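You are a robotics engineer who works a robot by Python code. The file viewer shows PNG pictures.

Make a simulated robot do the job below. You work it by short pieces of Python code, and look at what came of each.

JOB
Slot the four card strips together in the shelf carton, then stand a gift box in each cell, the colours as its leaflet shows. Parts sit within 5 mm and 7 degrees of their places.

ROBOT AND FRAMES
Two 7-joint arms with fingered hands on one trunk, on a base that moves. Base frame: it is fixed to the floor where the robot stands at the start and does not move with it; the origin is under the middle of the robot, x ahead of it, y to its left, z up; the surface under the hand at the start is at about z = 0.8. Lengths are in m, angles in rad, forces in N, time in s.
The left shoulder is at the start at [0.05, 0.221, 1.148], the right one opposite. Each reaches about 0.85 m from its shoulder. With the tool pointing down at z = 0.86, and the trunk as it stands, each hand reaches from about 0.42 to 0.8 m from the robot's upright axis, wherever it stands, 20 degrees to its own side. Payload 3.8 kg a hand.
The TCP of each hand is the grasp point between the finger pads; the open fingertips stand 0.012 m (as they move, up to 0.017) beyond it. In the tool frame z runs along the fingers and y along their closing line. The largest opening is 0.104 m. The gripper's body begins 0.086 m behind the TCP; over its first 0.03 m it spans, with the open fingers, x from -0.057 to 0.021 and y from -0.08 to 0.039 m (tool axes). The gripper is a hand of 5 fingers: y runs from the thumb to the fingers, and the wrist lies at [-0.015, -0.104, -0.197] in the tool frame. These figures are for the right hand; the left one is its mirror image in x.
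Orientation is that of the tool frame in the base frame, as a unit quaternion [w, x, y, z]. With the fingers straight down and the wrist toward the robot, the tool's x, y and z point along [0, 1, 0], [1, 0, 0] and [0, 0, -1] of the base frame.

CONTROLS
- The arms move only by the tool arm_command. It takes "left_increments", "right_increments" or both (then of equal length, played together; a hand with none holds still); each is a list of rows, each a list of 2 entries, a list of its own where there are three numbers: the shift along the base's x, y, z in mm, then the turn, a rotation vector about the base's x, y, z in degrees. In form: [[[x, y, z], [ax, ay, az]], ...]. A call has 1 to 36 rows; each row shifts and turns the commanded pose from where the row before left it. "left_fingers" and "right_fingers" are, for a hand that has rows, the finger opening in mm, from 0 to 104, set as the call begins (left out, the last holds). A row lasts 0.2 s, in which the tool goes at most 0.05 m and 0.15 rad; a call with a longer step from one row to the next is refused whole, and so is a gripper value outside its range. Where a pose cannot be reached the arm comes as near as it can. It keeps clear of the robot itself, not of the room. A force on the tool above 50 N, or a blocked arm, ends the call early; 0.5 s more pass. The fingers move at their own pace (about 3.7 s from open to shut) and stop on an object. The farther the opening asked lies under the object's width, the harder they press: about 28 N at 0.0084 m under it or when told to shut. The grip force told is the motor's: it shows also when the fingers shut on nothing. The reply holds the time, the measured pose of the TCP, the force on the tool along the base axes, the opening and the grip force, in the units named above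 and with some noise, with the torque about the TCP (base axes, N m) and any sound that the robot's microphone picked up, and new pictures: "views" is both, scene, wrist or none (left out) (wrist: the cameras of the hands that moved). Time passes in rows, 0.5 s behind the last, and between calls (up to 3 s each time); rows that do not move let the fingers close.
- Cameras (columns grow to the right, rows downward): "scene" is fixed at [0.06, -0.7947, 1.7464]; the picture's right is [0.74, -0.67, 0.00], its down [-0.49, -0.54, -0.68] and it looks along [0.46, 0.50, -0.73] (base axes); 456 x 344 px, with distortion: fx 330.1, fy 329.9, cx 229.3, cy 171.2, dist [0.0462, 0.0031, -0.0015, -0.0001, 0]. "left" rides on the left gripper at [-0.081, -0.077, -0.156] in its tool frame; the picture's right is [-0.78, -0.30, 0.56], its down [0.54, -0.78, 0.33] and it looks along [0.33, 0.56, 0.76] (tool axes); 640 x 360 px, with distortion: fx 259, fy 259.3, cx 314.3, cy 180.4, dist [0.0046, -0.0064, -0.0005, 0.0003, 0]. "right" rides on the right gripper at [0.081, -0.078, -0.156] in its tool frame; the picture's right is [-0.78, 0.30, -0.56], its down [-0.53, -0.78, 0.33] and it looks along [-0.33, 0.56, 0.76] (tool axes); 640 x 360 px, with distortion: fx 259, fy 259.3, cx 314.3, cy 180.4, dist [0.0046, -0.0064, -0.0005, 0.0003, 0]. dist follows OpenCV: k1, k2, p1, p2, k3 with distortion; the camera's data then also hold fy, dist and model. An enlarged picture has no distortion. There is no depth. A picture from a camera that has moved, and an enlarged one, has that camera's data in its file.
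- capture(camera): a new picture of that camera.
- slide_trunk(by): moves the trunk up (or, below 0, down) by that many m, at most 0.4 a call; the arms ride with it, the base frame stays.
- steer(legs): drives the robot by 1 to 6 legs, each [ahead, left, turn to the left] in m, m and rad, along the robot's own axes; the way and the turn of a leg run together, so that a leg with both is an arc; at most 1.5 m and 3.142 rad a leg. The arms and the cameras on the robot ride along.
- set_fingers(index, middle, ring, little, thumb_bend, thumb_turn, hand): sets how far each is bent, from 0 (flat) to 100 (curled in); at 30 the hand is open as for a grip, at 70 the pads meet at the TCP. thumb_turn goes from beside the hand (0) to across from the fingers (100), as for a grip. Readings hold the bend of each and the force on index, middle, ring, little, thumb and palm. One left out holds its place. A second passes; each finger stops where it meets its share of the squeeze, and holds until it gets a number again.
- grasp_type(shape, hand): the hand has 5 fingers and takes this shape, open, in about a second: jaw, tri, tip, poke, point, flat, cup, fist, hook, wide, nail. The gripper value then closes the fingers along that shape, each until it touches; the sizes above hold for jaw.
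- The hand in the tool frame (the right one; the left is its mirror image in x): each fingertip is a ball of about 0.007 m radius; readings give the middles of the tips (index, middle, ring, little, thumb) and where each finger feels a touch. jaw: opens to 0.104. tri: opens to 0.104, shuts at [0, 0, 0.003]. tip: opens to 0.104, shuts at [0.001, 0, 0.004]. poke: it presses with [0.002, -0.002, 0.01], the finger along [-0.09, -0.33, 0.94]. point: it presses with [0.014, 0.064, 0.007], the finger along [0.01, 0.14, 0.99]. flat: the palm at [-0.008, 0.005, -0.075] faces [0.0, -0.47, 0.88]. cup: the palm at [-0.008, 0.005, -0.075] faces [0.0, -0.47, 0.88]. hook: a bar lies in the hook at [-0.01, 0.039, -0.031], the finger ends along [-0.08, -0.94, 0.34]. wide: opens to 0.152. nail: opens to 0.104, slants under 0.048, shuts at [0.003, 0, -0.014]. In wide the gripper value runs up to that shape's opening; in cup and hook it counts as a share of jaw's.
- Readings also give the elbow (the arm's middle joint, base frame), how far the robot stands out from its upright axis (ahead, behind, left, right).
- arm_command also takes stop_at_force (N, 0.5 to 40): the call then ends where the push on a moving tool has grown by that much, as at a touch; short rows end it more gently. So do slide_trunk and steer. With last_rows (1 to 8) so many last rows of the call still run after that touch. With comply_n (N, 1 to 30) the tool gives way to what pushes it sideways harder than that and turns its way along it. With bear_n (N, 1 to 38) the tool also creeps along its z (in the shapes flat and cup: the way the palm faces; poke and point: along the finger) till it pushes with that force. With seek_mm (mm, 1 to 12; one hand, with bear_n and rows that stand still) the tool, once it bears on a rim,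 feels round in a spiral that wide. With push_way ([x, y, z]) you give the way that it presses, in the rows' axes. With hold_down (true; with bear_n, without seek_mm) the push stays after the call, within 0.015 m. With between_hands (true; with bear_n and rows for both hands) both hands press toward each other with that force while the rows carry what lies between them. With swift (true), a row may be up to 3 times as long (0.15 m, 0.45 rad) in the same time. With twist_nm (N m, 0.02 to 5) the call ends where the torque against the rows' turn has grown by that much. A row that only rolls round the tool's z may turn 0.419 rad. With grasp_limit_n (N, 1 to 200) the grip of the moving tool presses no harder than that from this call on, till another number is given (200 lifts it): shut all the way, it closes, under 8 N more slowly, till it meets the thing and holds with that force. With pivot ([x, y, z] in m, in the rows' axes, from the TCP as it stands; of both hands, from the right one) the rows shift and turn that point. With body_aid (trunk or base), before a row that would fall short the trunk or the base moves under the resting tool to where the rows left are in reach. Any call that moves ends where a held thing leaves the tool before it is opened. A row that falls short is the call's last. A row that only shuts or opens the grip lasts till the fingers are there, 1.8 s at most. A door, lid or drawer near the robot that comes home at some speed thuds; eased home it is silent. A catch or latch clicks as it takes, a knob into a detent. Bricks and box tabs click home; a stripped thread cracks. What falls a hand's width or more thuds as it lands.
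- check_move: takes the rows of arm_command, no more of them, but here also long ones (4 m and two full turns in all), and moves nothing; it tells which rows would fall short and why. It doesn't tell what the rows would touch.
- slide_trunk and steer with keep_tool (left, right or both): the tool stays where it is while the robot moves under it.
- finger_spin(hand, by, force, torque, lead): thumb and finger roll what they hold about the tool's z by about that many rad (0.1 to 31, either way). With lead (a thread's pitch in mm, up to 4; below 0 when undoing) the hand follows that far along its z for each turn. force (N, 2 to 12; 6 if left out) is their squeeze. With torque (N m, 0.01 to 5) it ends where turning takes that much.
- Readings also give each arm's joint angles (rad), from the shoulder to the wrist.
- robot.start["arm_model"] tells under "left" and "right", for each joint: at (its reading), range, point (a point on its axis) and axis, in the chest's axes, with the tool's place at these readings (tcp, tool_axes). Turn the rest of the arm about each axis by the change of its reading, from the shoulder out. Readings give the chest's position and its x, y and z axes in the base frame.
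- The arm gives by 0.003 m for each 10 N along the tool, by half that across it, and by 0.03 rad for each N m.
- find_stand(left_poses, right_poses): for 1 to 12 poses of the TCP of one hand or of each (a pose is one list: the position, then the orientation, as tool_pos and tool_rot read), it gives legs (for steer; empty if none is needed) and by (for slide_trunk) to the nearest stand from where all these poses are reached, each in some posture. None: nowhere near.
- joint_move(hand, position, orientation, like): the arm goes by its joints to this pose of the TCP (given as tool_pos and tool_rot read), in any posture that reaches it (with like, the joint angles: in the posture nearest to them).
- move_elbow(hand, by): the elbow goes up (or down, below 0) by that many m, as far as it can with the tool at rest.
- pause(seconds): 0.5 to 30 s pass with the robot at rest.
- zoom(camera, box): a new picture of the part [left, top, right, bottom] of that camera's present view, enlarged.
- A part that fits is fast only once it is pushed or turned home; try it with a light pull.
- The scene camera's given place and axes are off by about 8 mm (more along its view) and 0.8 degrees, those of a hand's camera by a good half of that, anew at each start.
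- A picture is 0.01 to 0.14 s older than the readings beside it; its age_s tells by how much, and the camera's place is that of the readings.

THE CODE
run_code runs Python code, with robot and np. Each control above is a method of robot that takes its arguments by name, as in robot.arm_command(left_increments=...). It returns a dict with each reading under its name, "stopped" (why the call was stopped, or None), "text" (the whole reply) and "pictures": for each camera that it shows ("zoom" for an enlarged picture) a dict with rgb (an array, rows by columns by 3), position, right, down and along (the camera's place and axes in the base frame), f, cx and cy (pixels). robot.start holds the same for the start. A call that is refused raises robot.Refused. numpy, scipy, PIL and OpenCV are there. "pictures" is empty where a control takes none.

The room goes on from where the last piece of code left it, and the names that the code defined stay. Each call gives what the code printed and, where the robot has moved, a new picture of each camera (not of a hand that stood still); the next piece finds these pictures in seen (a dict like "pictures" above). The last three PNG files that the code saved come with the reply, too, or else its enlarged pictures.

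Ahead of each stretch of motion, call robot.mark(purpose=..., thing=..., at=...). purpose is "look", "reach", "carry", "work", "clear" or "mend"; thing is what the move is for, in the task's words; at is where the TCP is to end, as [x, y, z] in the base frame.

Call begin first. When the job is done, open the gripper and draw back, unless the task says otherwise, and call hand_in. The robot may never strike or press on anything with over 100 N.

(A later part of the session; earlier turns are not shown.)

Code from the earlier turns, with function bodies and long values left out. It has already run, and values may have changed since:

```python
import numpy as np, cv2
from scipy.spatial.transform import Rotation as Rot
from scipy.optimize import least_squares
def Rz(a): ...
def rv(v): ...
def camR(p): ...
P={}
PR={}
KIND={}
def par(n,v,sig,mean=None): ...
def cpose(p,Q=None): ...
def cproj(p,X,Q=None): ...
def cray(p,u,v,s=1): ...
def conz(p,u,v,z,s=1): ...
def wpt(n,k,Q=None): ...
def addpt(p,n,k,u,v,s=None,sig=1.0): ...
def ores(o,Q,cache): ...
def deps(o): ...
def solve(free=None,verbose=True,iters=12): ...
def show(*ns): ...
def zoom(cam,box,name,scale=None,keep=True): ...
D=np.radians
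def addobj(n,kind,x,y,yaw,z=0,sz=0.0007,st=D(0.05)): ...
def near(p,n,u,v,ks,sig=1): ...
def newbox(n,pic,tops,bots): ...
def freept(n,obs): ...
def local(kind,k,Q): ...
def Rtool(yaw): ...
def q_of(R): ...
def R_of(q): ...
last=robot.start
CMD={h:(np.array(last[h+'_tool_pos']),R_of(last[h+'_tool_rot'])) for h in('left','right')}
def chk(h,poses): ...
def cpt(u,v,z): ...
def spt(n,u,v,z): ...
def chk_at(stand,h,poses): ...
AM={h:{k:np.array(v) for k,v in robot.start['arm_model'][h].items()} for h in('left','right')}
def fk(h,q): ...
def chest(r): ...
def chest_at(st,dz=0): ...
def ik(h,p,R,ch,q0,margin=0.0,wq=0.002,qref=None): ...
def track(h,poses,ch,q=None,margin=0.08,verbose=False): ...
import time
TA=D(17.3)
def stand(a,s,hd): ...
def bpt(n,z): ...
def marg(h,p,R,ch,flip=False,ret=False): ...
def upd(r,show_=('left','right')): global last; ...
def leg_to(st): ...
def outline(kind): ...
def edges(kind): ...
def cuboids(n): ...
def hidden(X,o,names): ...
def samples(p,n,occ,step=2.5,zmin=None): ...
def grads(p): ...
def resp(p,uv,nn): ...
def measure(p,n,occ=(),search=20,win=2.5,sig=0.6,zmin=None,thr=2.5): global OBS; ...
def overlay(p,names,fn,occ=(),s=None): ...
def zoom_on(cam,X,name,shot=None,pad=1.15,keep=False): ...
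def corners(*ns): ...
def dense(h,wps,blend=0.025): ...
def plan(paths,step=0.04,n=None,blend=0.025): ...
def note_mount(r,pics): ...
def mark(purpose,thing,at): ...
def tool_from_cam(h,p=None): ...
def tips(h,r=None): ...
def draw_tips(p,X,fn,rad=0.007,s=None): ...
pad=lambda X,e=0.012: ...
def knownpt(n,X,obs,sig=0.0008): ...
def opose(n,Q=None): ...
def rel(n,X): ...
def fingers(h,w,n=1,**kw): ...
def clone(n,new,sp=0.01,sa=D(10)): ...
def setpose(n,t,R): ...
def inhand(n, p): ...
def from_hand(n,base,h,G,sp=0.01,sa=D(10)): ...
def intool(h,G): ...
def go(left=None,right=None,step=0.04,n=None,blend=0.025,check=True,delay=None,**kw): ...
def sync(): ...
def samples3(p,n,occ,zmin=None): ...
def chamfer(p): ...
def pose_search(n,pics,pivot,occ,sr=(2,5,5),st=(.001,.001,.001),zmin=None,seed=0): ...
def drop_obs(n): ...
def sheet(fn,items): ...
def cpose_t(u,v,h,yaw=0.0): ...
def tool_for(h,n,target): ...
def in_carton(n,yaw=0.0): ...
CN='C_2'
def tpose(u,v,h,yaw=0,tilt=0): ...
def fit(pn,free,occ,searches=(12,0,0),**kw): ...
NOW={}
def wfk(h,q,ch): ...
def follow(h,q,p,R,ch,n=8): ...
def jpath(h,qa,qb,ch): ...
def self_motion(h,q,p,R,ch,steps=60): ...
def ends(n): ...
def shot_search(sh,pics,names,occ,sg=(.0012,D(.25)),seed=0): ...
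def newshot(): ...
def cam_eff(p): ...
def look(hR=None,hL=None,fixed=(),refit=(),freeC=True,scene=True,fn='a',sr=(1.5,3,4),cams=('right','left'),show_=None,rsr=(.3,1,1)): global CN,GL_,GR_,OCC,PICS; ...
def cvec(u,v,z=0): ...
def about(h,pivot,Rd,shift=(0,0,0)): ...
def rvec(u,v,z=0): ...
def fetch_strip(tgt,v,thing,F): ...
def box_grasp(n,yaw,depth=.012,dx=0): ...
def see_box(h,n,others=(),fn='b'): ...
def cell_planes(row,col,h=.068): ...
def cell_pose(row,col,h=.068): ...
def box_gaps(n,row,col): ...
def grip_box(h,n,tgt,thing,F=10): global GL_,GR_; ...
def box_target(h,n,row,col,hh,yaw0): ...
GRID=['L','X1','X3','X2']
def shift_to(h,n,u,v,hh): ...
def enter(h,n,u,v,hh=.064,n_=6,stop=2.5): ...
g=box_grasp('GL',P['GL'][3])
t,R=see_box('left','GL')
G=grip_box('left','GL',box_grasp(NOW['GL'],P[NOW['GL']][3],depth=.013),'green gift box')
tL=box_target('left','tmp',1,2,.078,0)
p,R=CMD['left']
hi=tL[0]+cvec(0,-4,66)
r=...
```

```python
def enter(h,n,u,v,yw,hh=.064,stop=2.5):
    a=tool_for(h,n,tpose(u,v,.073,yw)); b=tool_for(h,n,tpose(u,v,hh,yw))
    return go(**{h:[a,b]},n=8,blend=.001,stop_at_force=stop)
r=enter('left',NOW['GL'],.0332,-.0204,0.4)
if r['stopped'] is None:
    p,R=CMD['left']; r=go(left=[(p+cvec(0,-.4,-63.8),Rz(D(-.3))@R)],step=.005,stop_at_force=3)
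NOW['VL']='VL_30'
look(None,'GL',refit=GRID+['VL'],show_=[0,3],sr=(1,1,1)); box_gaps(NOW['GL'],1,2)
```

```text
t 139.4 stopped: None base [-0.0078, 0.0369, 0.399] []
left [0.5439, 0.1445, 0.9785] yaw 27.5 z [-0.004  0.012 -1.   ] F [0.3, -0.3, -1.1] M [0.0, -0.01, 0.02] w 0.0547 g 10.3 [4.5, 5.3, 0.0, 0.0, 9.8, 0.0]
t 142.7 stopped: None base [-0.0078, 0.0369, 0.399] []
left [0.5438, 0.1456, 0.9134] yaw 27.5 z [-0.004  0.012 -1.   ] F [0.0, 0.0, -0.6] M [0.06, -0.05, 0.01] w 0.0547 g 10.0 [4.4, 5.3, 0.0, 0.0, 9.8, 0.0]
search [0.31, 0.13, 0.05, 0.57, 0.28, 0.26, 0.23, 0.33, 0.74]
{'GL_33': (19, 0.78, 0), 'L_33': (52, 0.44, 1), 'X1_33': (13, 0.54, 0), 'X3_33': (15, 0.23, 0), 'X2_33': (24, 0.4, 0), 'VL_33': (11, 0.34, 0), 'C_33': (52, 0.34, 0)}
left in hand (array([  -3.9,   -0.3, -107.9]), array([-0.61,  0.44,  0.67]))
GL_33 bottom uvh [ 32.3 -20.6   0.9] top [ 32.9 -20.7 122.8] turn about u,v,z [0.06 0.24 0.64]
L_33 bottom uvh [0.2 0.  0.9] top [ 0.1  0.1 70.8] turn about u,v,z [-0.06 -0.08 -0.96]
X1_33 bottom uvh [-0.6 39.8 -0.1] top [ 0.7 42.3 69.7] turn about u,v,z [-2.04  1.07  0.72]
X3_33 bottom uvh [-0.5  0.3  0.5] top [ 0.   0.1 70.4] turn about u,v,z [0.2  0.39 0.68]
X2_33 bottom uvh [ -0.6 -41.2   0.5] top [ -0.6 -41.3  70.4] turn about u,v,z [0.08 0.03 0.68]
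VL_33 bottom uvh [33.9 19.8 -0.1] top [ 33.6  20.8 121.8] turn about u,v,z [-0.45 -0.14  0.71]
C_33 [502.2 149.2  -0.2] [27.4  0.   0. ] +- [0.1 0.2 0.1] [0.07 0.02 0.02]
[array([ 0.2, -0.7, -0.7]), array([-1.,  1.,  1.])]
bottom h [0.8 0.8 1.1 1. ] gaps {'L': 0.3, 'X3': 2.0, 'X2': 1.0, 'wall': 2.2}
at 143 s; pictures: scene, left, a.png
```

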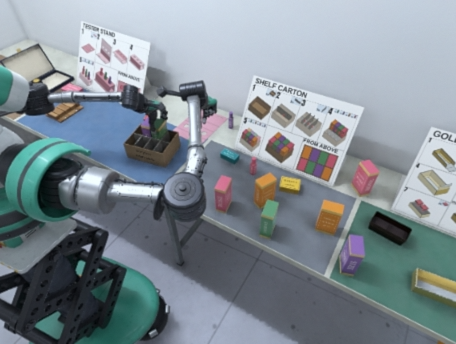

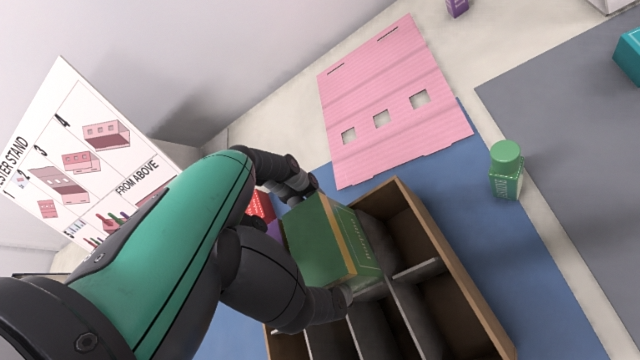

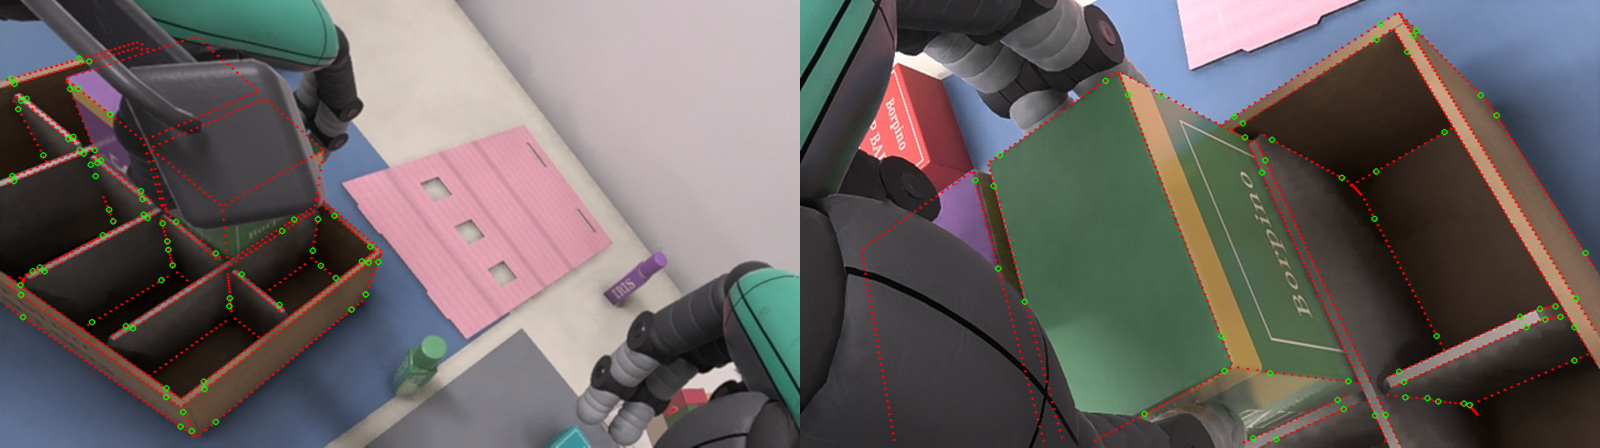

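```python
cy=P[CN][3]
def cpt(u,v,z): x=cpose_t(u,v,0)[0]; x[2]=z; return x
def mr(p,yaw,ch,flip):
    h='right'; R=Rtool(yaw); pc=ch[1].T@(p-ch[0]); Rc=ch[1].T@R; lo,hi=AM[h]['range'].T.copy(); lo[3]=0.2; hi[1]=1.65
    def f(q):
        a,b,_,_=fk(h,q); return np.r_[a-pc,0.3*Rot.from_matrix(b@Rc.T).as_rotvec(),0.003*np.exp(-4*(q-lo)),0.003*np.exp(-4*(hi-q))]
    def jac(q):
        a,b,pts,ax=fk(h,q); return np.vstack([np.cross(ax,a-pts).T,0.3*ax.T,np.diag(-.012*np.exp(-4*(q-lo))),np.diag(.012*np.exp(-4*(hi-q)))])
    s=least_squares(f,np.array([1.1,.5,-.9,1.3,1.2,-1.2,.8] if flip else [1.1,.5,-.9,1.3,-1.9,1.2,-2.3]),jac=jac,method='lm',max_nfev=50); q=s.x
    return round(float(min((q-lo).min(),(hi-q).min())),2) if np.linalg.norm(s.fun[:6])<0.002 else -1
show('P1','O1','GR','O2','VR','P2')
print('boxes P1 O1 GR O2 VR P2 | cells back0 back3 front0 front1 front2 front3')
for a_,s_,hd in [(0,-.05,15),(0,-.1,15),(0,-.1,25),(-.04,-.1,20),(-.04,-.15,25),(-.05,-.2,25),(-.05,-.25,30),(0,-.25,30),(0,-.3,38),(0.03,-.33,43),(0.03,-.38,50),(0,-.45,55)]:
    ch=chest_at(stand(a_,s_,hd))
    for fl in(0,1):
        print(a_,s_,hd,fl,[min(mr(bpt(n,z),P[n][3],ch,fl) for z in(.91,1.05)) for n in('P1','O1','GR','O2','VR','P2')],[mr(cpt(u,v,.98),cy,ch,fl) for u,v in[(.033,.062),(.033,-.062),(-.033,.062),(-.033,.02),(-.033,-.02),(-.033,-.062)]])
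```

```text
P1 [ 525.5 -252.2   -0. ] [27.05 -0.01 -0.  ] +- [0.7 0.8 0.3] [0.25 0.05 0.05]
O1 [ 640.1 -337.4    0.1] [-8.7  0.  -0. ] +- [0.8 0.9 0.4] [0.29 0.05 0.05]
GR [ 563.6 -427.    -0.2] [25.76 -0.   -0.  ] +- [0.8 1.  0.4] [0.25 0.05 0.05]
O2 [ 708.7 -552.2    0.2] [-62.54   0.     0.  ] +- [1.1 1.2 0.6] [0.44 0.05 0.05]
VR [ 647.5 -674.7    0.3] [36.82  0.    0.  ] +- [1.1 1.3 0.6] [0.31 0.05 0.05]
P2 [ 939.9 -535.3   -0.2] [63.33 -0.   -0.  ] +- [1.3 1.2 0.7] [0.24 0.05 0.05]
boxes P1 O1 GR O2 VR P2 | cells back0 back3 front0 front1 front2 front3
0 -0.05 15 0 [-0.02, -1, -1, 0.47, -1, -1] [0.49, 0.84, 0.58, 0.68, 0.62, 0.56]
0 -0.05 15 1 [-0.02, -1, -0.17, 0.51, -1, -1] [0.5, 0.81, 0.59, 0.68, 0.62, 0.56]
0 -0.1 15 0 [0.07, -0.12, -0.19, -0.27, -1, -1] [0.32, 0.7, 0.42, 0.55, 0.67, 0.66]
0 -0.1 15 1 [0.21, -1, -0.18, 0.47, -1, -1] [0.32, 0.7, 0.42, 0.55, 0.68, 0.66]
0 -0.1 25 0 [-0.25, -0.06, -1, 0.01, -1, -1] [0.56, 0.77, 0.62, 0.66, 0.58, 0.5]
0 -0.1 25 1 [-0.25, -0.06, -1, 0.01, -1, -1] [0.57, 0.76, 0.62, 0.66, 0.58, 0.5]
-0.04 -0.1 20 0 [0.04, -1, -0.19, -1, -1, -1] [0.39, 0.76, 0.5, 0.63, 0.76, 0.73]
-0.04 -0.1 20 1 [0.04, -1, -0.19, 0.33, -1, -1] [0.4, 0.77, 0.51, 0.64, 0.74, 0.73]
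-0.04 -0.15 25 0 [0.01, 0.15, -1, -0.12, -1, -1] [0.34, 0.74, 0.45, 0.58, 0.71, 0.75]
-0.04 -0.15 25 1 [0.0, 0.15, -1, -0.11, 0.04, -1] [0.34, 0.74, 0.45, 0.59, 0.71, 0.73]
-0.05 -0.2 25 0 [-0.05, -0.14, -0.26, -0.17, -1, -1] [0.08, 0.56, 0.26, 0.41, 0.54, 0.67]
-0.05 -0.2 25 1 [-0.05, -1, -0.26, 0.31, -0.08, -1] [0.08, 0.56, 0.26, 0.41, 0.54, 0.67]
-0.05 -0.25 30 0 [-0.07, -0.1, -1, -0.05, -1, -1] [-1, 0.52, 0.18, 0.35, 0.49, 0.63]
-0.05 -0.25 30 1 [-0.07, -1, -1, -0.03, -0.3, -1] [-1, 0.52, 0.19, 0.35, 0.49, 0.63]
0 -0.25 30 0 [-0.06, 0.04, -1, 0.04, -1, -1] [0.1, 0.58, 0.22, 0.37, 0.5, 0.64]
0 -0.25 30 1 [-0.06, 0.15, -1, 0.0, -1, -1] [0.1, 0.58, 0.22, 0.37, 0.5, 0.64]
0 -0.3 38 0 [-0.13, 0.02, -1, -0.18, -1, -1] [0.09, 0.61, 0.22, 0.38, 0.51, 0.65]
0 -0.3 38 1 [-0.13, 0.02, -1, -0.18, -1, -1] [0.09, 0.61, 0.22, 0.38, 0.52, 0.64]
0.03 -0.33 43 0 [-0.25, -0.09, -1, -1, -1, -1] [0.14, 0.64, 0.23, 0.38, 0.51, 0.61]
0.03 -0.33 43 1 [-0.25, -0.09, -1, -1, -1, -1] [0.14, 0.64, 0.23, 0.38, 0.51, 0.61]
0.03 -0.38 50 0 [-0.25, -0.1, -1, -1, -1, -1] [0.04, 0.63, 0.2, 0.38, 0.51, 0.59]
0.03 -0.38 50 1 [-0.25, -0.1, -1, -1, -1, 0.04] [0.04, 0.62, 0.2, 0.38, 0.51, 0.58]
0 -0.45 55 0 [-0.08, 0.0, -1, -1, -1, -1] [-1, 0.51, -1, 0.19, 0.4, 0.56]
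0 -0.45 55 1 [-0.08, -0.0, -1, -1, -1, -0.02] [-1, 0.52, -1, 0.19, 0.4, 0.56]
at 143 s; pictures: none, as the robot has not moved
```

```python
# table of arm (j1..j4) samples; wrist solved in closed form
h='right'; m=AM[h]; lo,hi=m['range'].T
def arm4(q4):
    q=np.r_[q4,m['at'][4],0,m['at'][6]]; return fk(h,q)
def wrist_sols(q4,Rc):
    a,b,pts,ax=arm4(q4); z=ax[4]; y=ax[5]; B=np.stack([np.cross(y,z),y,z],1); sg=np.sign(ax[6]@z)
    e=Rot.from_matrix(B.T@(Rc@b.T)@B).as_euler('ZYZ'); w=lambda x:(x+np.pi)%(2*np.pi)-np.pi
    return [np.r_[q4,w(m['at'][4]+e[0]+k*np.pi),e[1]*(1-2*k),w(m['at'][6]+sg*(e[2]+k*np.pi))] for k in(0,1)]
_a,_b,_p,_=fk(h,m['at']); WT=_b.T@(_p[5]-_a)
def sweep(p,R,ch):
    pc=ch[1].T@(p-ch[0]); Rc=ch[1].T@R; W=pc+Rc@WT; out=[]; x=np.array([.8,.3,1.3])
    for j3 in np.arange(.3,-1.9,-.2):
        for it in range(12):
            q4=np.array([x[0],x[1],j3,x[2]]); a,b,pts,ax=arm4(q4); e=W-pts[5]
            if np.linalg.norm(e)<5e-4: break
            J=np.cross(ax,pts[5]-pts).T[:,[0,1,3]]; d=np.linalg.solve(J.T@J+1e-4*np.eye(3),J.T@e); x=x+d*min(1,.5/np.abs(d).max())
        if np.linalg.norm(e)<1e-3: out.append((wrist_sols(q4,Rc),ch[0]+ch[1]@pts[3]))
        elif out: break
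    return out
def mr2(p,yaw,ch,R=None):
    l=lo.copy(); l[3]=.3; u=hi.copy(); u[1]=1.65; best=[-1,-1]
    for qs,el in sweep(p,Rtool(yaw) if R is None else R,ch):
        if el[2]<0.99: continue
        for k in(0,1): best[k]=max(best[k],round(float(min((qs[k]-l).min(),(u-qs[k]).min())),2))
    return best
q=np.array(last['right_joint angles']); print(q,wrist_sols(q[:4],fk('right',q)[1]))
t=time.time()
for a_,s_,hd in [(0,-.05,10),(0,-.1,15),(0,-.1,25),(-.04,-.15,25),(-.04,-.2,20),(-.05,-.25,30),(0,-.25,25),(0,-.3,35),(0.03,-.33,43),(0.03,-.38,50),(0,-.45,55)]:
    ch=chest_at(stand(a_,s_,hd))
    Bm=np.array([np.minimum(mr2(bpt(n,.91),P[n][3],ch),mr2(bpt(n,1.05),P[n][3],ch)) for n in('P1','O1','GR','O2','VR','P2')]); Cm=np.array([mr2(cpt(u,v,.98),cy,ch) for u,v in[(.033,.062),(.033,-.062),(-.033,.062),(-.033,.02),(-.033,-.02),(-.033,-.062)]])
    print(a_,s_,hd,'now',Bm[:,0],'flip',Bm[:,1],'cells',Cm[:,0])
print(time.time()-t)
```

```text
[ 1.44   1.354 -1.079  1.894 -1.717  1.185 -2.864] [array([ 1.44  ,  1.354 , -1.079 ,  1.894 , -1.7169,  1.185 , -2.864 ]), array([ 1.44  ,  1.354 , -1.079 ,  1.894 ,  1.4246, -1.185 ,  0.2776])]
0 -0.05 10 now [ 0.23  0.47 -0.02  0.52 -1.   -1.  ] flip [ 0.34  0.47 -0.02  0.52 -1.   -1.  ] cells [ 0.37  0.73 -0.8  -0.95 -1.    0.64]
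0 -0.1 15 now [ 0.21  0.38 -1.    0.43 -1.   -1.  ] flip [ 0.21  0.38 -1.    0.43 -1.   -1.  ] cells [ 0.32  0.7  -0.92 -0.98 -1.   -1.  ]
0 -0.1 25 now [-0.26 -1.   -1.    0.25 -1.   -1.  ] flip [-0.26 -1.   -1.    0.25 -1.   -1.  ] cells [ 0.57  0.74 -1.   -1.   -0.82  0.5 ]
-0.04 -0.15 25 now [-1.    0.32 -0.34  0.28  0.04 -1.  ] flip [-1.    0.32 -0.34  0.28  0.04 -1.  ] cells [0.34 0.74 0.46 0.59 0.68 0.69]
-0.04 -0.2 20 now [ 0.21  0.43 -0.14  0.27  0.02 -1.  ] flip [ 0.21  0.43 -0.14  0.27  0.02 -1.  ] cells [-0.1   0.44  0.14  0.29  0.43  0.57]
-0.05 -0.25 30 now [ 0.12  0.29 -1.    0.14 -0.84 -1.  ] flip [ 0.12  0.29 -1.    0.14 -0.84 -1.  ] cells [-1.    0.52  0.18  0.35  0.5   0.63]
0 -0.25 25 now [ 0.01  0.3  -0.37  0.1  -0.34 -1.  ] flip [ 0.01  0.3  -0.37  0.1  -0.34 -1.  ] cells [-0.09  0.45 -1.   -1.    0.4   0.54]
0 -0.3 35 now [-0.09  0.17 -1.   -0.09 -0.66 -1.  ] flip [-0.09  0.17 -1.   -0.09 -0.66 -1.  ] cells [-0.06  0.54  0.14  0.31  0.45  0.57]
0.03 -0.33 43 now [-0.94 -1.   -1.   -0.39 -0.84 -1.  ] flip [-0.94 -1.   -1.   -0.39 -0.84 -1.  ] cells [0.14 0.57 0.23 0.39 0.48 0.47]
0.03 -0.38 50 now [-1.   -1.   -1.   -1.   -1.    0.04] flip [-1.   -1.   -1.   -1.   -1.    0.04] cells [0.02 0.54 0.2  0.39 0.46 0.44]
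0 -0.45 55 now [-1.   -0.02 -1.   -1.   -1.   -0.03] flip [-1.   -0.02 -1.   -1.   -1.   -0.03] cells [-1.    0.52 -1.    0.19  0.41  0.5 ]
1.7270429134368896
at 143 s; pictures: none, as the robot has not moved
```

```python
def arm4(h,q4): m=AM[h]; return fk(h,np.r_[q4,m['at'][4],0,m['at'][6]])
def wrist_sols(h,q4,Rc):
    m=AM[h]; a,b,pts,ax=arm4(h,q4); z=ax[4]; y=ax[5]; B=np.stack([np.cross(y,z),y,z],1); sg=np.sign(ax[6]@z)
    e=Rot.from_matrix(B.T@(Rc@b.T)@B).as_euler('ZYZ'); w=lambda x:(x+np.pi)%(2*np.pi)-np.pi
    return [np.r_[q4,w(m['at'][4]+e[0]+k*np.pi),e[1]*(1-2*k),w(m['at'][6]+sg*(e[2]+k*np.pi))] for k in(0,1)]
def sweep(h,p,R,ch):
    _a,_b,_p,_=fk(h,AM[h]['at']); WT=_b.T@(_p[5]-_a)
    pc=ch[1].T@(p-ch[0]); Rc=ch[1].T@R; W=pc+Rc@WT
    def conv(q4):
        for it in range(25):
            a,b,pts,ax=arm4(h,q4); e=W-pts[5]; J=np.cross(ax,pts[5]-pts).T[:,:4]
            if np.linalg.norm(e)<5e-4: return q4,J,pts
            d=J.T@np.linalg.solve(J@J.T+1e-4*np.eye(3),e); q4=q4+d*min(1,.3/np.abs(d).max())
        return None
    s=conv(np.array([.6,.3,0,1.4])); out=[]
    if s is None: return out
    for sg in(1,-1):
        c=s; nv0=np.array([0,0,sg,0.])
        for i in range(14):
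            q4,J,pts=c; out.append((wrist_sols(h,q4,Rc),ch[0]+ch[1]@pts[3])); nv=np.linalg.svd(J)[2][-1]; nv*=np.sign(nv@nv0); nv0=nv
            c=conv(q4+0.18*nv)
            if c is None or c[0][1]<-.6 and nv[1]<0: break
    return out
def mr2(h,p,yaw,ch,ret=False):
    l,u=AM[h]['range'].T.copy(); l[3]=.3; u[1]=1.7; best=(-1,None); k=0 if h=='right' else 1
    for qs,el in sweep(h,p,Rtool(yaw),ch):
        if el[2]<(0.99 if el[0]*np.cos(TA)+el[1]*np.sin(TA)>0.33 else 0.9): continue
        mm=round(float(min((qs[k]-l).min(),(u-qs[k]).min())),2)
        if mm>best[0]: best=(mm,qs[k].round(2),el.round(2))
    return best if ret else best[0]
CELLS=[(.033,.062),(.033,-.062),(-.033,.062),(-.033,.02),(-.033,-.02),(-.033,-.062)]
for a_,s_,hd in [(0,-.05,10),(0,-.1,15),(0,-.1,10),(0,-.15,20),(0,-.15,15),(-.03,-.15,22),(0,-.2,25),(-.03,-.2,28),(0,-.2,15)]:
    ch=chest_at(stand(a_,s_,hd))
    print(a_,s_,hd,[min(mr2('right',bpt(n,z),P[n][3],ch) for z in(.91,1.05)) for n in('P1','O1','GR','O2','VR')],[mr2('right',cpt(u,v,.98),cy,ch) for u,v in CELLS],mr2('right',bpt('GR',.91),P['GR'][3],ch,True)[1:])
print()
for a_,s_,hd in [(0,-.5,0),(0,-.5,-15),(0,-.6,0),(0,-.6,-10),(0,-.65,10),(0,-.7,17),(0,-.45,-25)]:
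    ch=chest_at(stand(a_,s_,hd))
    print(a_,s_,hd,'VR right',[mr2('right',bpt('VR',z),P['VR'][3],ch) for z in(.91,1.05)],'P2 left long',[mr2('left',bpt('P2',z),P['P2'][3],ch) for z in(.91,1.05)],'short',[mr2('left',bpt('P2',z),P['P2'][3]-np.pi/2,ch) for z in(.91,1.05)])
```

```text
0 -0.05 10 [0.24, 0.49, 0.2, 0.52, -1] [0.38, 0.73, 0.48, 0.62, 0.7, 0.64] (array([ 0.32,  0.67,  0.49,  1.77, -2.21,  1.63,  2.68]), array([ 0.2 , -0.43,  0.93]))
0 -0.1 15 [0.21, 0.42, 0.11, 0.44, -1] [0.32, 0.7, 0.42, 0.56, 0.67, 0.66] (array([ 0.25,  0.49,  0.65,  1.97, -2.34,  1.76,  2.7 ]), array([ 0.22, -0.43,  0.9 ]))
0 -0.1 10 [0.27, 0.51, 0.04, 0.52, -1] [0.2, 0.58, 0.31, 0.45, 0.57, 0.7] (array([ 0.36,  0.46,  0.5 ,  1.93, -2.39,  1.76,  2.69]), array([ 0.22, -0.43,  0.9 ]))
0 -0.15 20 [0.09, 0.36, 0.05, 0.28, 0.48] [0.26, 0.67, 0.36, 0.5, 0.63, 0.71] (array([-0.01,  0.55,  0.71,  2.16, -2.24,  1.67,  2.89]), array([ 0.21, -0.5 ,  0.91]))
0 -0.15 15 [0.15, 0.44, -0.01, 0.34, 0.48] [0.13, 0.54, 0.25, 0.39, 0.52, 0.65] (array([ 0.11,  0.57,  0.55,  2.11, -2.27,  1.66,  2.91]), array([ 0.21, -0.5 ,  0.91]))
-0.03 -0.15 22 [0.17, 0.37, 0.08, 0.36, 0.41] [0.27, 0.68, 0.39, 0.53, 0.66, 0.74] (array([ 0.04,  0.58,  0.69,  2.09, -2.26,  1.65,  2.9 ]), array([ 0.21, -0.5 ,  0.91]))
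0 -0.2 25 [0.0, 0.29, 0.07, 0.16, 0.48] [0.19, 0.63, 0.29, 0.44, 0.57, 0.68] (array([-1.  ,  0.97,  1.14,  2.32, -1.91,  1.05, -2.94]), array([ 0.19, -0.65,  1.08]))
-0.03 -0.2 28 [0.07, 0.3, 0.07, 0.25, 0.48] [0.24, 0.67, 0.35, 0.5, 0.63, 0.69] (array([-0.98,  0.99,  1.14,  2.25, -1.91,  1.05, -2.93]), array([ 0.2 , -0.66,  1.08]))
0 -0.2 15 [0.13, 0.47, 0.16, 0.25, 0.55] [-0.12, 0.37, 0.05, 0.21, 0.35, 0.48] (array([-0.84,  1.31,  0.91,  2.23, -1.92,  0.98, -2.82]), array([ 0.21, -0.68,  1.1 ]))

0 -0.5 0 VR right [0.08, 0.04] P2 left long [-1, -1] short [-1, -1]
0 -0.5 -15 VR right [0.28, 0.05] P2 left long [-1, -1] short [-1, -1]
0 -0.6 0 VR right [0.37, 0.37] P2 left long [-1, -1] short [-1, -1]
0 -0.6 -10 VR right [0.46, 0.3] P2 left long [-1, -1] short [0.45, 0.36]
0 -0.65 10 VR right [0.2, 0.25] P2 left long [-1, -1] short [-1, -1]
0 -0.7 17 VR right [0.11, 0.16] P2 left long [-1, -1] short [-1, -1]
0 -0.45 -25 VR right [0.34, 0.26] P2 left long [-1, -1] short [-1, -1]
at 143 s; pictures: none, as the robot has not moved
```

```python
def mr2(h,p,yaw,ch,ret=False,k=1):
    l,u=AM[h]['range'].T.copy(); l[3]=.3; u[1]=1.7; best=(-1,None)
    for qs,el in sweep(h,p,Rtool(yaw),ch):
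        if el[2]<(0.99 if el[0]*np.cos(TA)+el[1]*np.sin(TA)>0.33 else 0.9) or (k==0 and qs[0][6]>1): continue
        mm=round(float(min((qs[k]-l).min(),(u-qs[k]).min())),2)
        if mm>best[0]: best=(mm,qs[k].round(2),el.round(2))
    return best if ret else best[0]
for a_,s_,hd in [(0,-.02,8),(0,-.05,10),(0,-.15,20),(-.03,-.15,22),(-.04,-.17,23),(0,-.33,38),(0.03,-.3,38),(0.03,-.35,45),(0,-.4,50),(0,-.5,30)]:
    ch=chest_at(stand(a_,s_,hd))
    print(a_,s_,hd,[min(mr2('right',bpt(n,z),P[n][3],ch) for z in(.91,1.05)) for n in('P1','O1','GR','O2','VR','P2')],[mr2('right',cpt(u,v,.98),cy,ch) for u,v in CELLS],'P2short',min(mr2('right',bpt('P2',z),P['P2'][3]-np.pi/2,ch) for z in(.91,1.05)),mr2('right',cpt(-.033,.062,.98),cy+np.pi/2,ch),mr2('right',bpt('GR',.91),P['GR'][3],ch,True)[1:])
print('no flip')
for a_,s_,hd in [(0,-.3,10),(0,-.4,10),(0,-.55,10),(0,-.65,17),(0,-.7,30),(0,-.8,30)]:
    ch=chest_at(stand(a_,s_,hd))
    print(a_,s_,hd,'R',[min(mr2('right',bpt(n,z),P[n][3],ch,k=0) for z in(.91,1.05)) for n in('GR','O2','VR','P2')],'L',[min(mr2('left',bpt(n,z),P[n][3]+d,ch) for z in(.91,1.05)) for n,d in(('GR',0),('GR',-np.pi/2),('O2',0),('VR',0),('VR',-np.pi/2),('P2',-np.pi/2))])
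```

```text
0 -0.02 8 [0.43, 0.53, 0.45, 0.18, -1, -1] [0.43, 0.76, 0.54, 0.67, 0.67, 0.63] P2short -1 0.54 (array([ 0.26,  0.97,  0.3 ,  1.64,  1.21, -1.38, -0.4 ]), array([ 0.17, -0.47,  0.99]))
0 -0.05 10 [0.34, 0.49, 0.43, 0.52, -1, -1] [0.38, 0.73, 0.48, 0.62, 0.7, 0.64] P2short -1 0.5 (array([ 0.12,  0.95,  0.4 ,  1.77,  1.19, -1.38, -0.32]), array([ 0.17, -0.49,  0.99]))
0 -0.15 20 [0.09, 0.36, 0.36, 0.43, 0.48, -1] [0.26, 0.67, 0.36, 0.5, 0.63, 0.71] P2short -1 0.45 (array([-0.14,  0.68,  0.72,  2.16,  1.  , -1.55, -0.16]), array([ 0.2 , -0.53,  0.93]))
-0.03 -0.15 22 [0.17, 0.37, 0.43, 0.48, 0.41, -1] [0.27, 0.68, 0.39, 0.53, 0.66, 0.74] P2short -1 0.44 (array([-0.09,  0.71,  0.69,  2.09,  0.98, -1.54, -0.16]), array([ 0.2 , -0.54,  0.94]))
-0.04 -0.17 23 [0.18, 0.37, 0.4, 0.46, 0.52, -1] [0.2, 0.63, 0.34, 0.48, 0.6, 0.73] P2short -1 0.36 (array([-0.08,  0.7 ,  0.66,  2.12,  0.95, -1.54, -0.1 ]), array([ 0.2 , -0.55,  0.94]))
0 -0.33 38 [-0.09, 0.15, -0.15, 0.28, 0.38, -1] [-1, 0.51, 0.07, 0.27, 0.43, 0.57] P2short 0.67 0.22 (array([-0.49,  0.43,  0.84,  2.66,  0.79, -1.57,  0.23]), array([ 0.26, -0.65,  0.93]))
0.03 -0.3 38 [-0.23, 0.03, -0.18, 0.28, 0.28, -1] [0.14, 0.61, 0.22, 0.39, 0.52, 0.62] P2short 0.67 0.44 (array([-0.47,  0.21,  0.99,  2.7 ,  0.86, -1.64, -0.  ]), array([ 0.23, -0.58,  0.91]))
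0.03 -0.35 45 [-0.24, -0.04, -0.31, 0.26, 0.25, 0.08] [0.07, 0.62, 0.2, 0.37, 0.51, 0.61] P2short 0.65 0.44 (array([-0.59,  0.1 ,  1.01,  2.82,  0.8 , -1.59,  0.09]), array([ 0.23, -0.61,  0.92]))
0 -0.4 50 [-0.13, 0.05, -0.31, 0.24, 0.27, 0.25] [-1, 0.57, 0.04, 0.3, 0.48, 0.59] P2short 0.67 0.15 (array([-0.53,  0.17,  0.88,  2.82,  0.63, -1.64,  0.25]), array([ 0.27, -0.66,  0.91]))
0 -0.5 30 [0.41, 0.4, -0.04, -0.03, 0.15, 0.27] [-1, -1, -1, -1, -1, -1] P2short 0.59 -1 (array([ 0.35,  0.69, -0.41,  2.56,  0.35, -1.85,  0.85]), array([ 0.46, -0.76,  0.92]))
no flip
0 -0.3 10 R [0.19, 0.22, -1, -1] L [0.04, 0.42, -1, -1, -1, -1]
0 -0.4 10 R [0.15, 0.19, -1, -1] L [0.36, 0.74, -1, -1, -1, -1]
0 -0.55 10 R [0.32, 0.29, 0.23, -1] L [0.3, 0.41, 0.62, -0.1, 0.38, -1]
0 -0.65 17 R [0.47, 0.28, 0.1, -1] L [0.17, 0.42, 0.75, 0.16, 0.57, -1]
0 -0.7 30 R [0.44, 0.12, -0.07, -1] L [0.27, 0.62, 0.53, 0.09, 0.45, -1]
0 -0.8 30 R [0.44, 0.24, 0.03, -1] L [0.21, 0.66, 0.78, 0.38, 0.7, -1]
at 143 s; pictures: none, as the robot has not moved
```

```python
p,R=CMD['left']; park=np.array([.24,.53,1.03]); mark('clear','green gift box',park)
r=go(left=[(p+[0,0,-.0008],R)],n=2,left_fingers=72)
r=go(left=[(p+[0,0,.06],R),(park,Rtool(D(-35)))],blend=.03); print(r['left_joint angles'])
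st3=stand(0,-.04,10); mark('reach','orange gift box',bpt('O1',.911))
r=upd(robot.steer(legs=[leg_to(st3)])); note_mount(r,{h:robot.capture(camera=h)['pictures'][h] for h in('left','right')}); sync()
NOW['X1']='X1_32'; NOW['VL']='VL_30'
look(None,None,refit=GRID+['VL','GL'],cams=('left',))
```

```text
t 144.4 stopped: None base [-0.0078, 0.0369, 0.399] []
left [0.5439, 0.1456, 0.9131] yaw 27.5 z [-0.004  0.012 -1.   ] F [0.1, 0.2, -0.3] M [-0.01, 0.03, -0.03] w 0.0705 g 0.0 [0.1, 0.0, 0.0, 0.0, 0.0, 0.0]
t 148.1 stopped: None base [-0.0077, 0.0369, 0.399] []
left [0.2398, 0.5299, 1.0294] yaw -34.8 z [ 0.003 -0.001 -1.   ] F [0.1, -0.1, -0.4] M [0.01, 0.01, -0.04] w 0.0705 g 0.0 [0.0, 0.1, 0.0, 0.0, 0.0, 0.0]
[1.204, 1.655, -0.867, 1.904, 2.114, -1.26, -0.759]
t 149.7 stopped: None base [0.0067, -0.0357, 0.167] []
left [0.3634, 0.385, 1.0311] yaw -47.7 z [-0.001  0.002 -1.   ] F [-0.7, -0.4, 0.6] M [0.01, 0.01, -0.01] w 0.0705 g 0.1 [0.0, 0.1, 0.1, 0.0, 0.1, 0.0]
right [0.5796, -0.2702, 1.0188] yaw 24.8 z [-0.005  0.003 -1.   ] F [0.4, 0.2, 0.7] M [0.04, -0.01, 0.03] w 0.0097 g 0.1 [0.1, 0.0, 0.0, 0.1, 0.1, 0.0]
search [0.14, 0.03, 0.19, 0.04, 0.09, 0.15, 0.12, 0.14]
{'L_34': (20, 0.8, 0), 'X1_34': (8, 0.77, 1), 'X3_34': (4, 1.13, 0), 'X2_34': (6, 2.11, 0), 'VL_34': (13, 0.36, 0), 'GL_34': (11, 0.23, 0), 'C_34': (21, 0.34, 0)}
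L_34 bottom uvh [1.  0.5 1.1] top [ 0.1  0.  70.9] turn about u,v,z [ 0.37 -0.69 -0.7 ]
X1_34 bottom uvh [ 0.5 42.1  0.6] top [ 0.7 41.8 70.5] turn about u,v,z [ 0.25  0.14 -0.13]
X3_34 bottom uvh [-0.2  1.1  0.6] top [ 0.  -0.  70.5] turn about u,v,z [0.9  0.18 0.48]
X2_34 bottom uvh [ -0.3 -40.9   1. ] top [ -0.1 -40.9  70.9] turn about u,v,z [0.08 0.16 0.53]
VL_34 bottom uvh [34.1 20.4  0.4] top [ 33.5  20.2 122.3] turn about u,v,z [ 0.09 -0.26  0.62]
GL_34 bottom uvh [ 33.6 -20.1   0.3] top [ 33.4 -20.1 122.2] turn about u,v,z [-0.01 -0.12  0.04]
C_34 [502.2 149.4  -0.2] [27.38  0.    0.  ] +- [0.2 0.2 0.1] [0.09 0.02 0.02]
[array([ 0.1, -0.2, -0.5])]
at 150 s; pictures: scene, right, left, a.png
```

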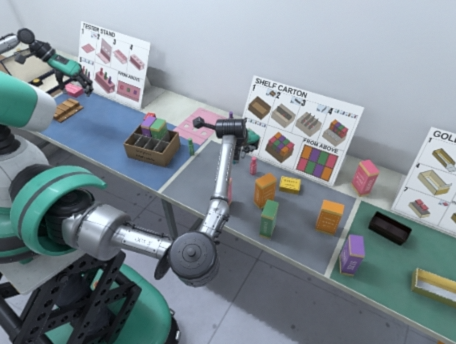

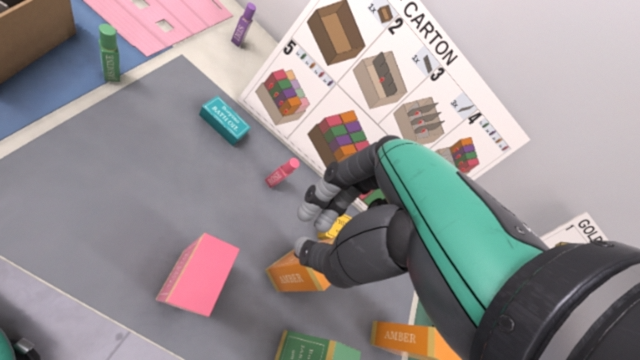

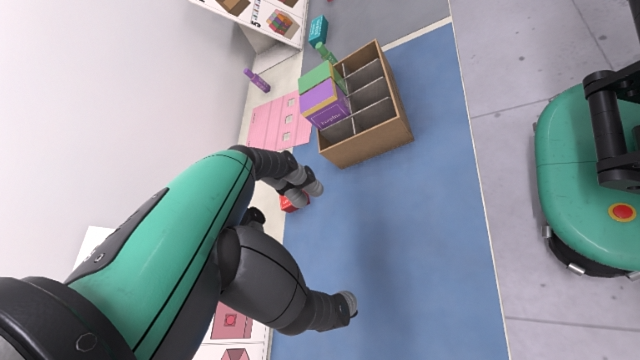

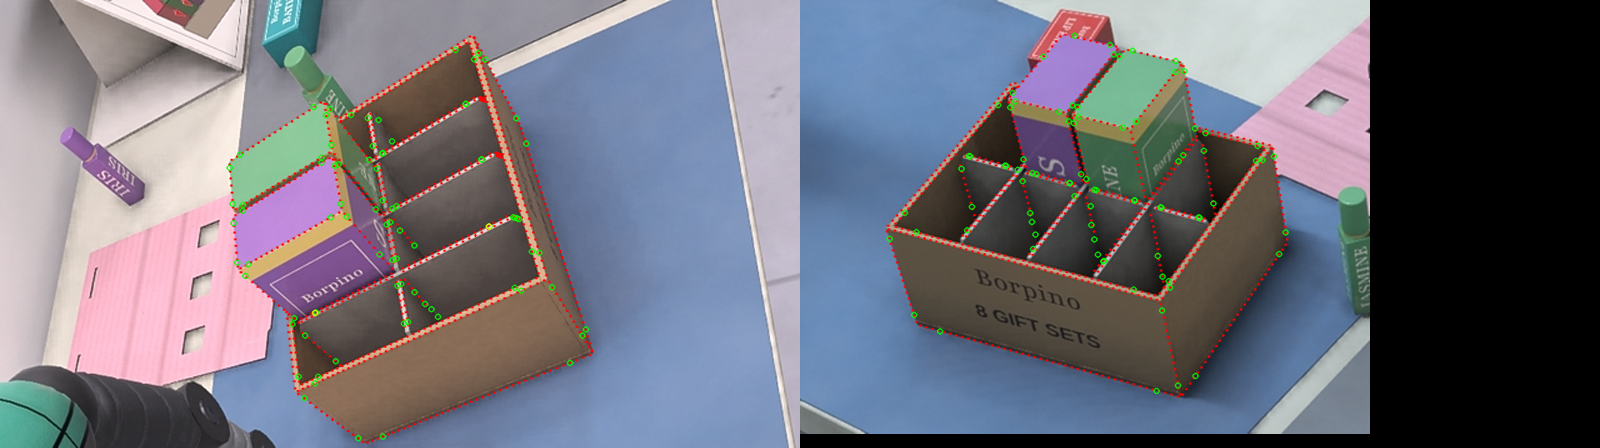

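```python
_clone=clone
def clone(n,new,sp=0.01,sa=D(10)):
    _clone(n,new,sp,sa)
    if sp==0.003:  # standing in the carton
        P[new][2]=P['C'][2]+P['carton'][4]+.0001; P[new][4]=0
        if KIND[n]=='box': P[new][5]=0
        PR[new]=(P[new].copy(),np.array([.0015,.0015,.0002,D(1.5),D(.15),D(.15 if KIND[n]=='box' else .4)]))
    return new
for b in GRID: NOW[b]=b+'_32'
g=box_grasp('O1',P['O1'][3],depth=.013); g2=box_grasp('P1',P['P1'][3],depth=.013)
print(chk('right',[(g[0]+[0,0,.04],g[1]),g,(g[0]+[0,0,.14],g[1]),(cpt(.033,.064,1.06),Rtool(cy)),(cpt(.033,.064,.914),Rtool(cy)),(cpt(.033,.064,.98),Rtool(cy)),(g2[0]+[0,0,.06],g2[1]),g2,(g2[0]+[0,0,.1],g2[1])])['text'][:300])
mark('reach','orange gift box',g[0])
r=go(right=[(g[0]+[0,0,.04],g[1])],n=9,right_fingers=77); print(r['right_joint angles'])
t,R=see_box('right','O1'); print(rel(NOW['O1'],tips('right')))
```

```text
every row is in reach
right fingertips at the last pose, as now bent (base frame): [[0.532, -0.237, 1.008], [0.54, -0.253, 1.008], [0.531, -0.276, 1.068], [0.535, -0.286, 1.074], [0.514, -0.256, 1.009]]
t 152.4 stopped: None base [0.0067, -0.0353, 0.167] []
right [0.6398, -0.3343, 0.9512] yaw -8.4 z [ 0.  0. -1.] F [-0.4, 0.0, -0.4] M [0.0, -0.03, -0.02] w 0.0774 g 0.0 [0.0, 0.0, 0.0, 0.0, 0.0, 0.0]
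[1.353, 1.267, -1.154, 1.728, -2.119, 1.197, -2.325]
0.15
{'O1_35': (9, 0.51, 0)}
O1 [ 640.1 -337.4    0.1] [-8.7  0.  -0. ] +- [0.8 0.9 0.4] [0.29 0.05 0.05]
O1_35 [ 640.3 -338.6    0.1] [-8.71  0.    0.  ] +- [0.7 0.7 0.4] [0.19 0.03 0.03]
shot83 [-0.6 -0.1 -0. ] [ 0.05 -0.03  0.04] +- [0.6 0.7 0.6] [0.08 0.08 0.1 ]
tcp in box [ -0.5   3.2 148.9] cmd [  0.1   1.1 148.8]
[[ 44.6  10.9 145.5]
 [ 45.2  -6.4 145.2]
 [-46.9   2.2 146. ]]
at 152 s; pictures: scene, right, b.png
```

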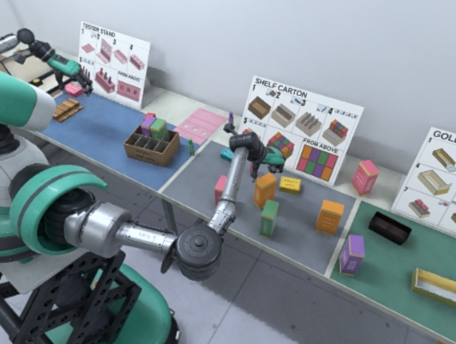

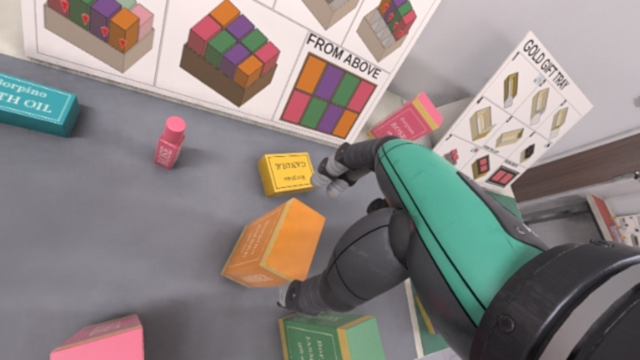

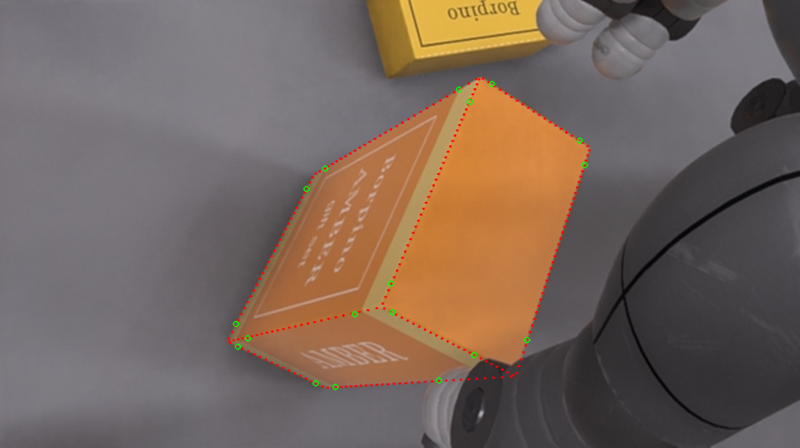

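```python
def carry_right(n,G,row,col,thing,off,yaw0=0,hh=.078):
    from_hand('tmp',n,'right',G); tL=box_target('right','tmp',row,col,hh,yaw0); p,R=CMD['right']
    mark('carry',thing,tL[0]-[0,0,hh]); zt=p[2]+.145; off=np.array(off,float)
    hi=tL[0]+cvec(*(2*off)); hi[2]=zt; d=(hi-p)[:2]; d/=np.linalg.norm(d); w=Rot.from_matrix(tL[1]@R.T).as_rotvec()
    if w[2]<-1.5: w=w*(1-2*np.pi/np.linalg.norm(w))
    r=go(right=[(p+[0,0,.03],R),(np.r_[p[:2]+.015*d,zt],rv(.04*w)@R),(np.r_[hi[:2]-.08*d,zt+.003],rv(.93*w)@R),(hi,tL[1]),(tL[0]+cvec(*off),tL[1])],blend=.02); print(r['right_fingertips'],r['right_joint angles'])
CMD['right']=(t,CMD['right'][1])
G=grip_box('right','O1',box_grasp(NOW['O1'],P[NOW['O1']][3],depth=.013),'orange gift box')
carry_right('O1',G,1,0,'orange gift box',(1.5,2))
PLACED=['VL','GL']
look('O1',None,refit=GRID+PLACED,show_=[0,1,2,4],sr=(2,2,3)); cell_pose(1,0); box_gaps(NOW['O1'],1,0)
```

```text
t 153.8 stopped: None base [0.0067, -0.0353, 0.167] []
right [0.6414, -0.3393, 0.9111] yaw -8.4 z [ 0.001 -0.002 -1.   ] F [-0.5, -0.2, -0.1] M [0.01, -0.06, 0.02] w 0.0774 g 0.0 [0.0, 0.1, 0.0, 0.1, 0.0, 0.0]
t 155.5 stopped: None base [0.0067, -0.0353, 0.167] []
right [0.6414, -0.3391, 0.911] yaw -8.4 z [ 0.  0. -1.] F [0.3, 0.2, -0.2] M [0.0, -0.03, 0.03] w 0.0559 g 10.0 [5.0, 4.5, 0.1, 0.0, 9.5, 0.1]
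[[0.0089, 0.0325, 0.0041], [-0.01, 0.0327, 0.0033], [-0.0255, -0.0067, -0.0601], [-0.0367, -0.0073, -0.0657], [0.0005, -0.0397, 0.0033]]
(array([  -0.4,    0.2, -109.2]), array([ 0.06, -0.06, -0.19]))
cell 1 0 [34.  63.1] -0.21 gaps [0.5 1.3 0.7 1.3]
t 160.6 stopped: None base [0.0067, -0.0353, 0.167] []
right [0.5049, 0.2229, 0.9913] yaw 27.1 z [-0.003  0.002 -1.   ] F [0.4, -0.3, -0.5] M [-0.04, 0.03, 0.01] w 0.0561 g 9.7 [5.1, 4.6, 0.1, 0.0, 9.7, 0.0]
[[0.0089, 0.0325, 0.0041], [-0.01, 0.0327, 0.0033], [-0.0252, -0.0043, -0.0653], [-0.0367, -0.0049, -0.0713], [0.0005, -0.0397, 0.0033]] [1.731, -0.023, -1.475, 1.337, -2.135, 1.353, -2.051]
search [0.27, 0.28, 0.07, 0.32, 0.24, 0.12, 0.18, 0.33, 0.44, 0.55]
{'O1_36': (37, 0.57, 0), 'L_36': (35, 0.29, 0), 'X1_36': (15, 0.31, 0), 'X3_36': (7, 0.72, 1), 'X2_36': (7, 0.44, 1), 'VL_36': (12, 0.4, 0), 'GL_36': (13, 0.32, 0), 'C_36': (39, 0.45, 2)}
right in hand (array([  -2.3,    1.9, -109.7]), array([ 0.74, -0.5 ,  0.03]))
O1_36 bottom uvh [33.9 66.8 76.9] top [ 33.3  65.  198.8] turn about u,v,z [ 0.88 -0.26 -0.22]
L_36 bottom uvh [0.3 0.6 0.1] top [ 0.4  0.8 70. ] turn about u,v,z [-0.14  0.05 -0.99]
X1_36 bottom uvh [ 0.7 41.7 -0.2] top [ 0.5 42.  69.7] turn about u,v,z [-0.25 -0.14 -0.02]
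X3_36 bottom uvh [-0.4  0.4 -0.3] top [-0.4  0.1 69.6] turn about u,v,z [ 0.2  -0.04  0.82]
X2_36 bottom uvh [  0.  -39.1  -0.1] top [  0.  -41.4  69.8] turn about u,v,z [ 1.92 -0.    0.79]
VL_36 bottom uvh [33.4 19.5 -0.5] top [ 34.   19.1 121.4] turn about u,v,z [0.16 0.27 0.47]
GL_36 bottom uvh [ 33.1 -20.    0.3] top [ 33.4 -20.3 122.2] turn about u,v,z [0.12 0.14 0.03]
C_36 [502.5 149.8  -0.2] [27.34  0.   -0.  ] +- [0.2 0.3 0.1] [0.08 0.02 0.02]
[array([-0.2, -0.2, -0. ]), array([-0.2,  1.2, -0.7])]
cell 1 0 [33.9 62.9] -0.26 gaps [0.6 1.5 0.7 1.5]
bottom h [77.3 76.8 77.  76.5] gaps {'L': 0.5, 'X1': 5.4, 'wall': 0.7, 'lwall': -2.4}
at 161 s; pictures: scene, right, a.png
```

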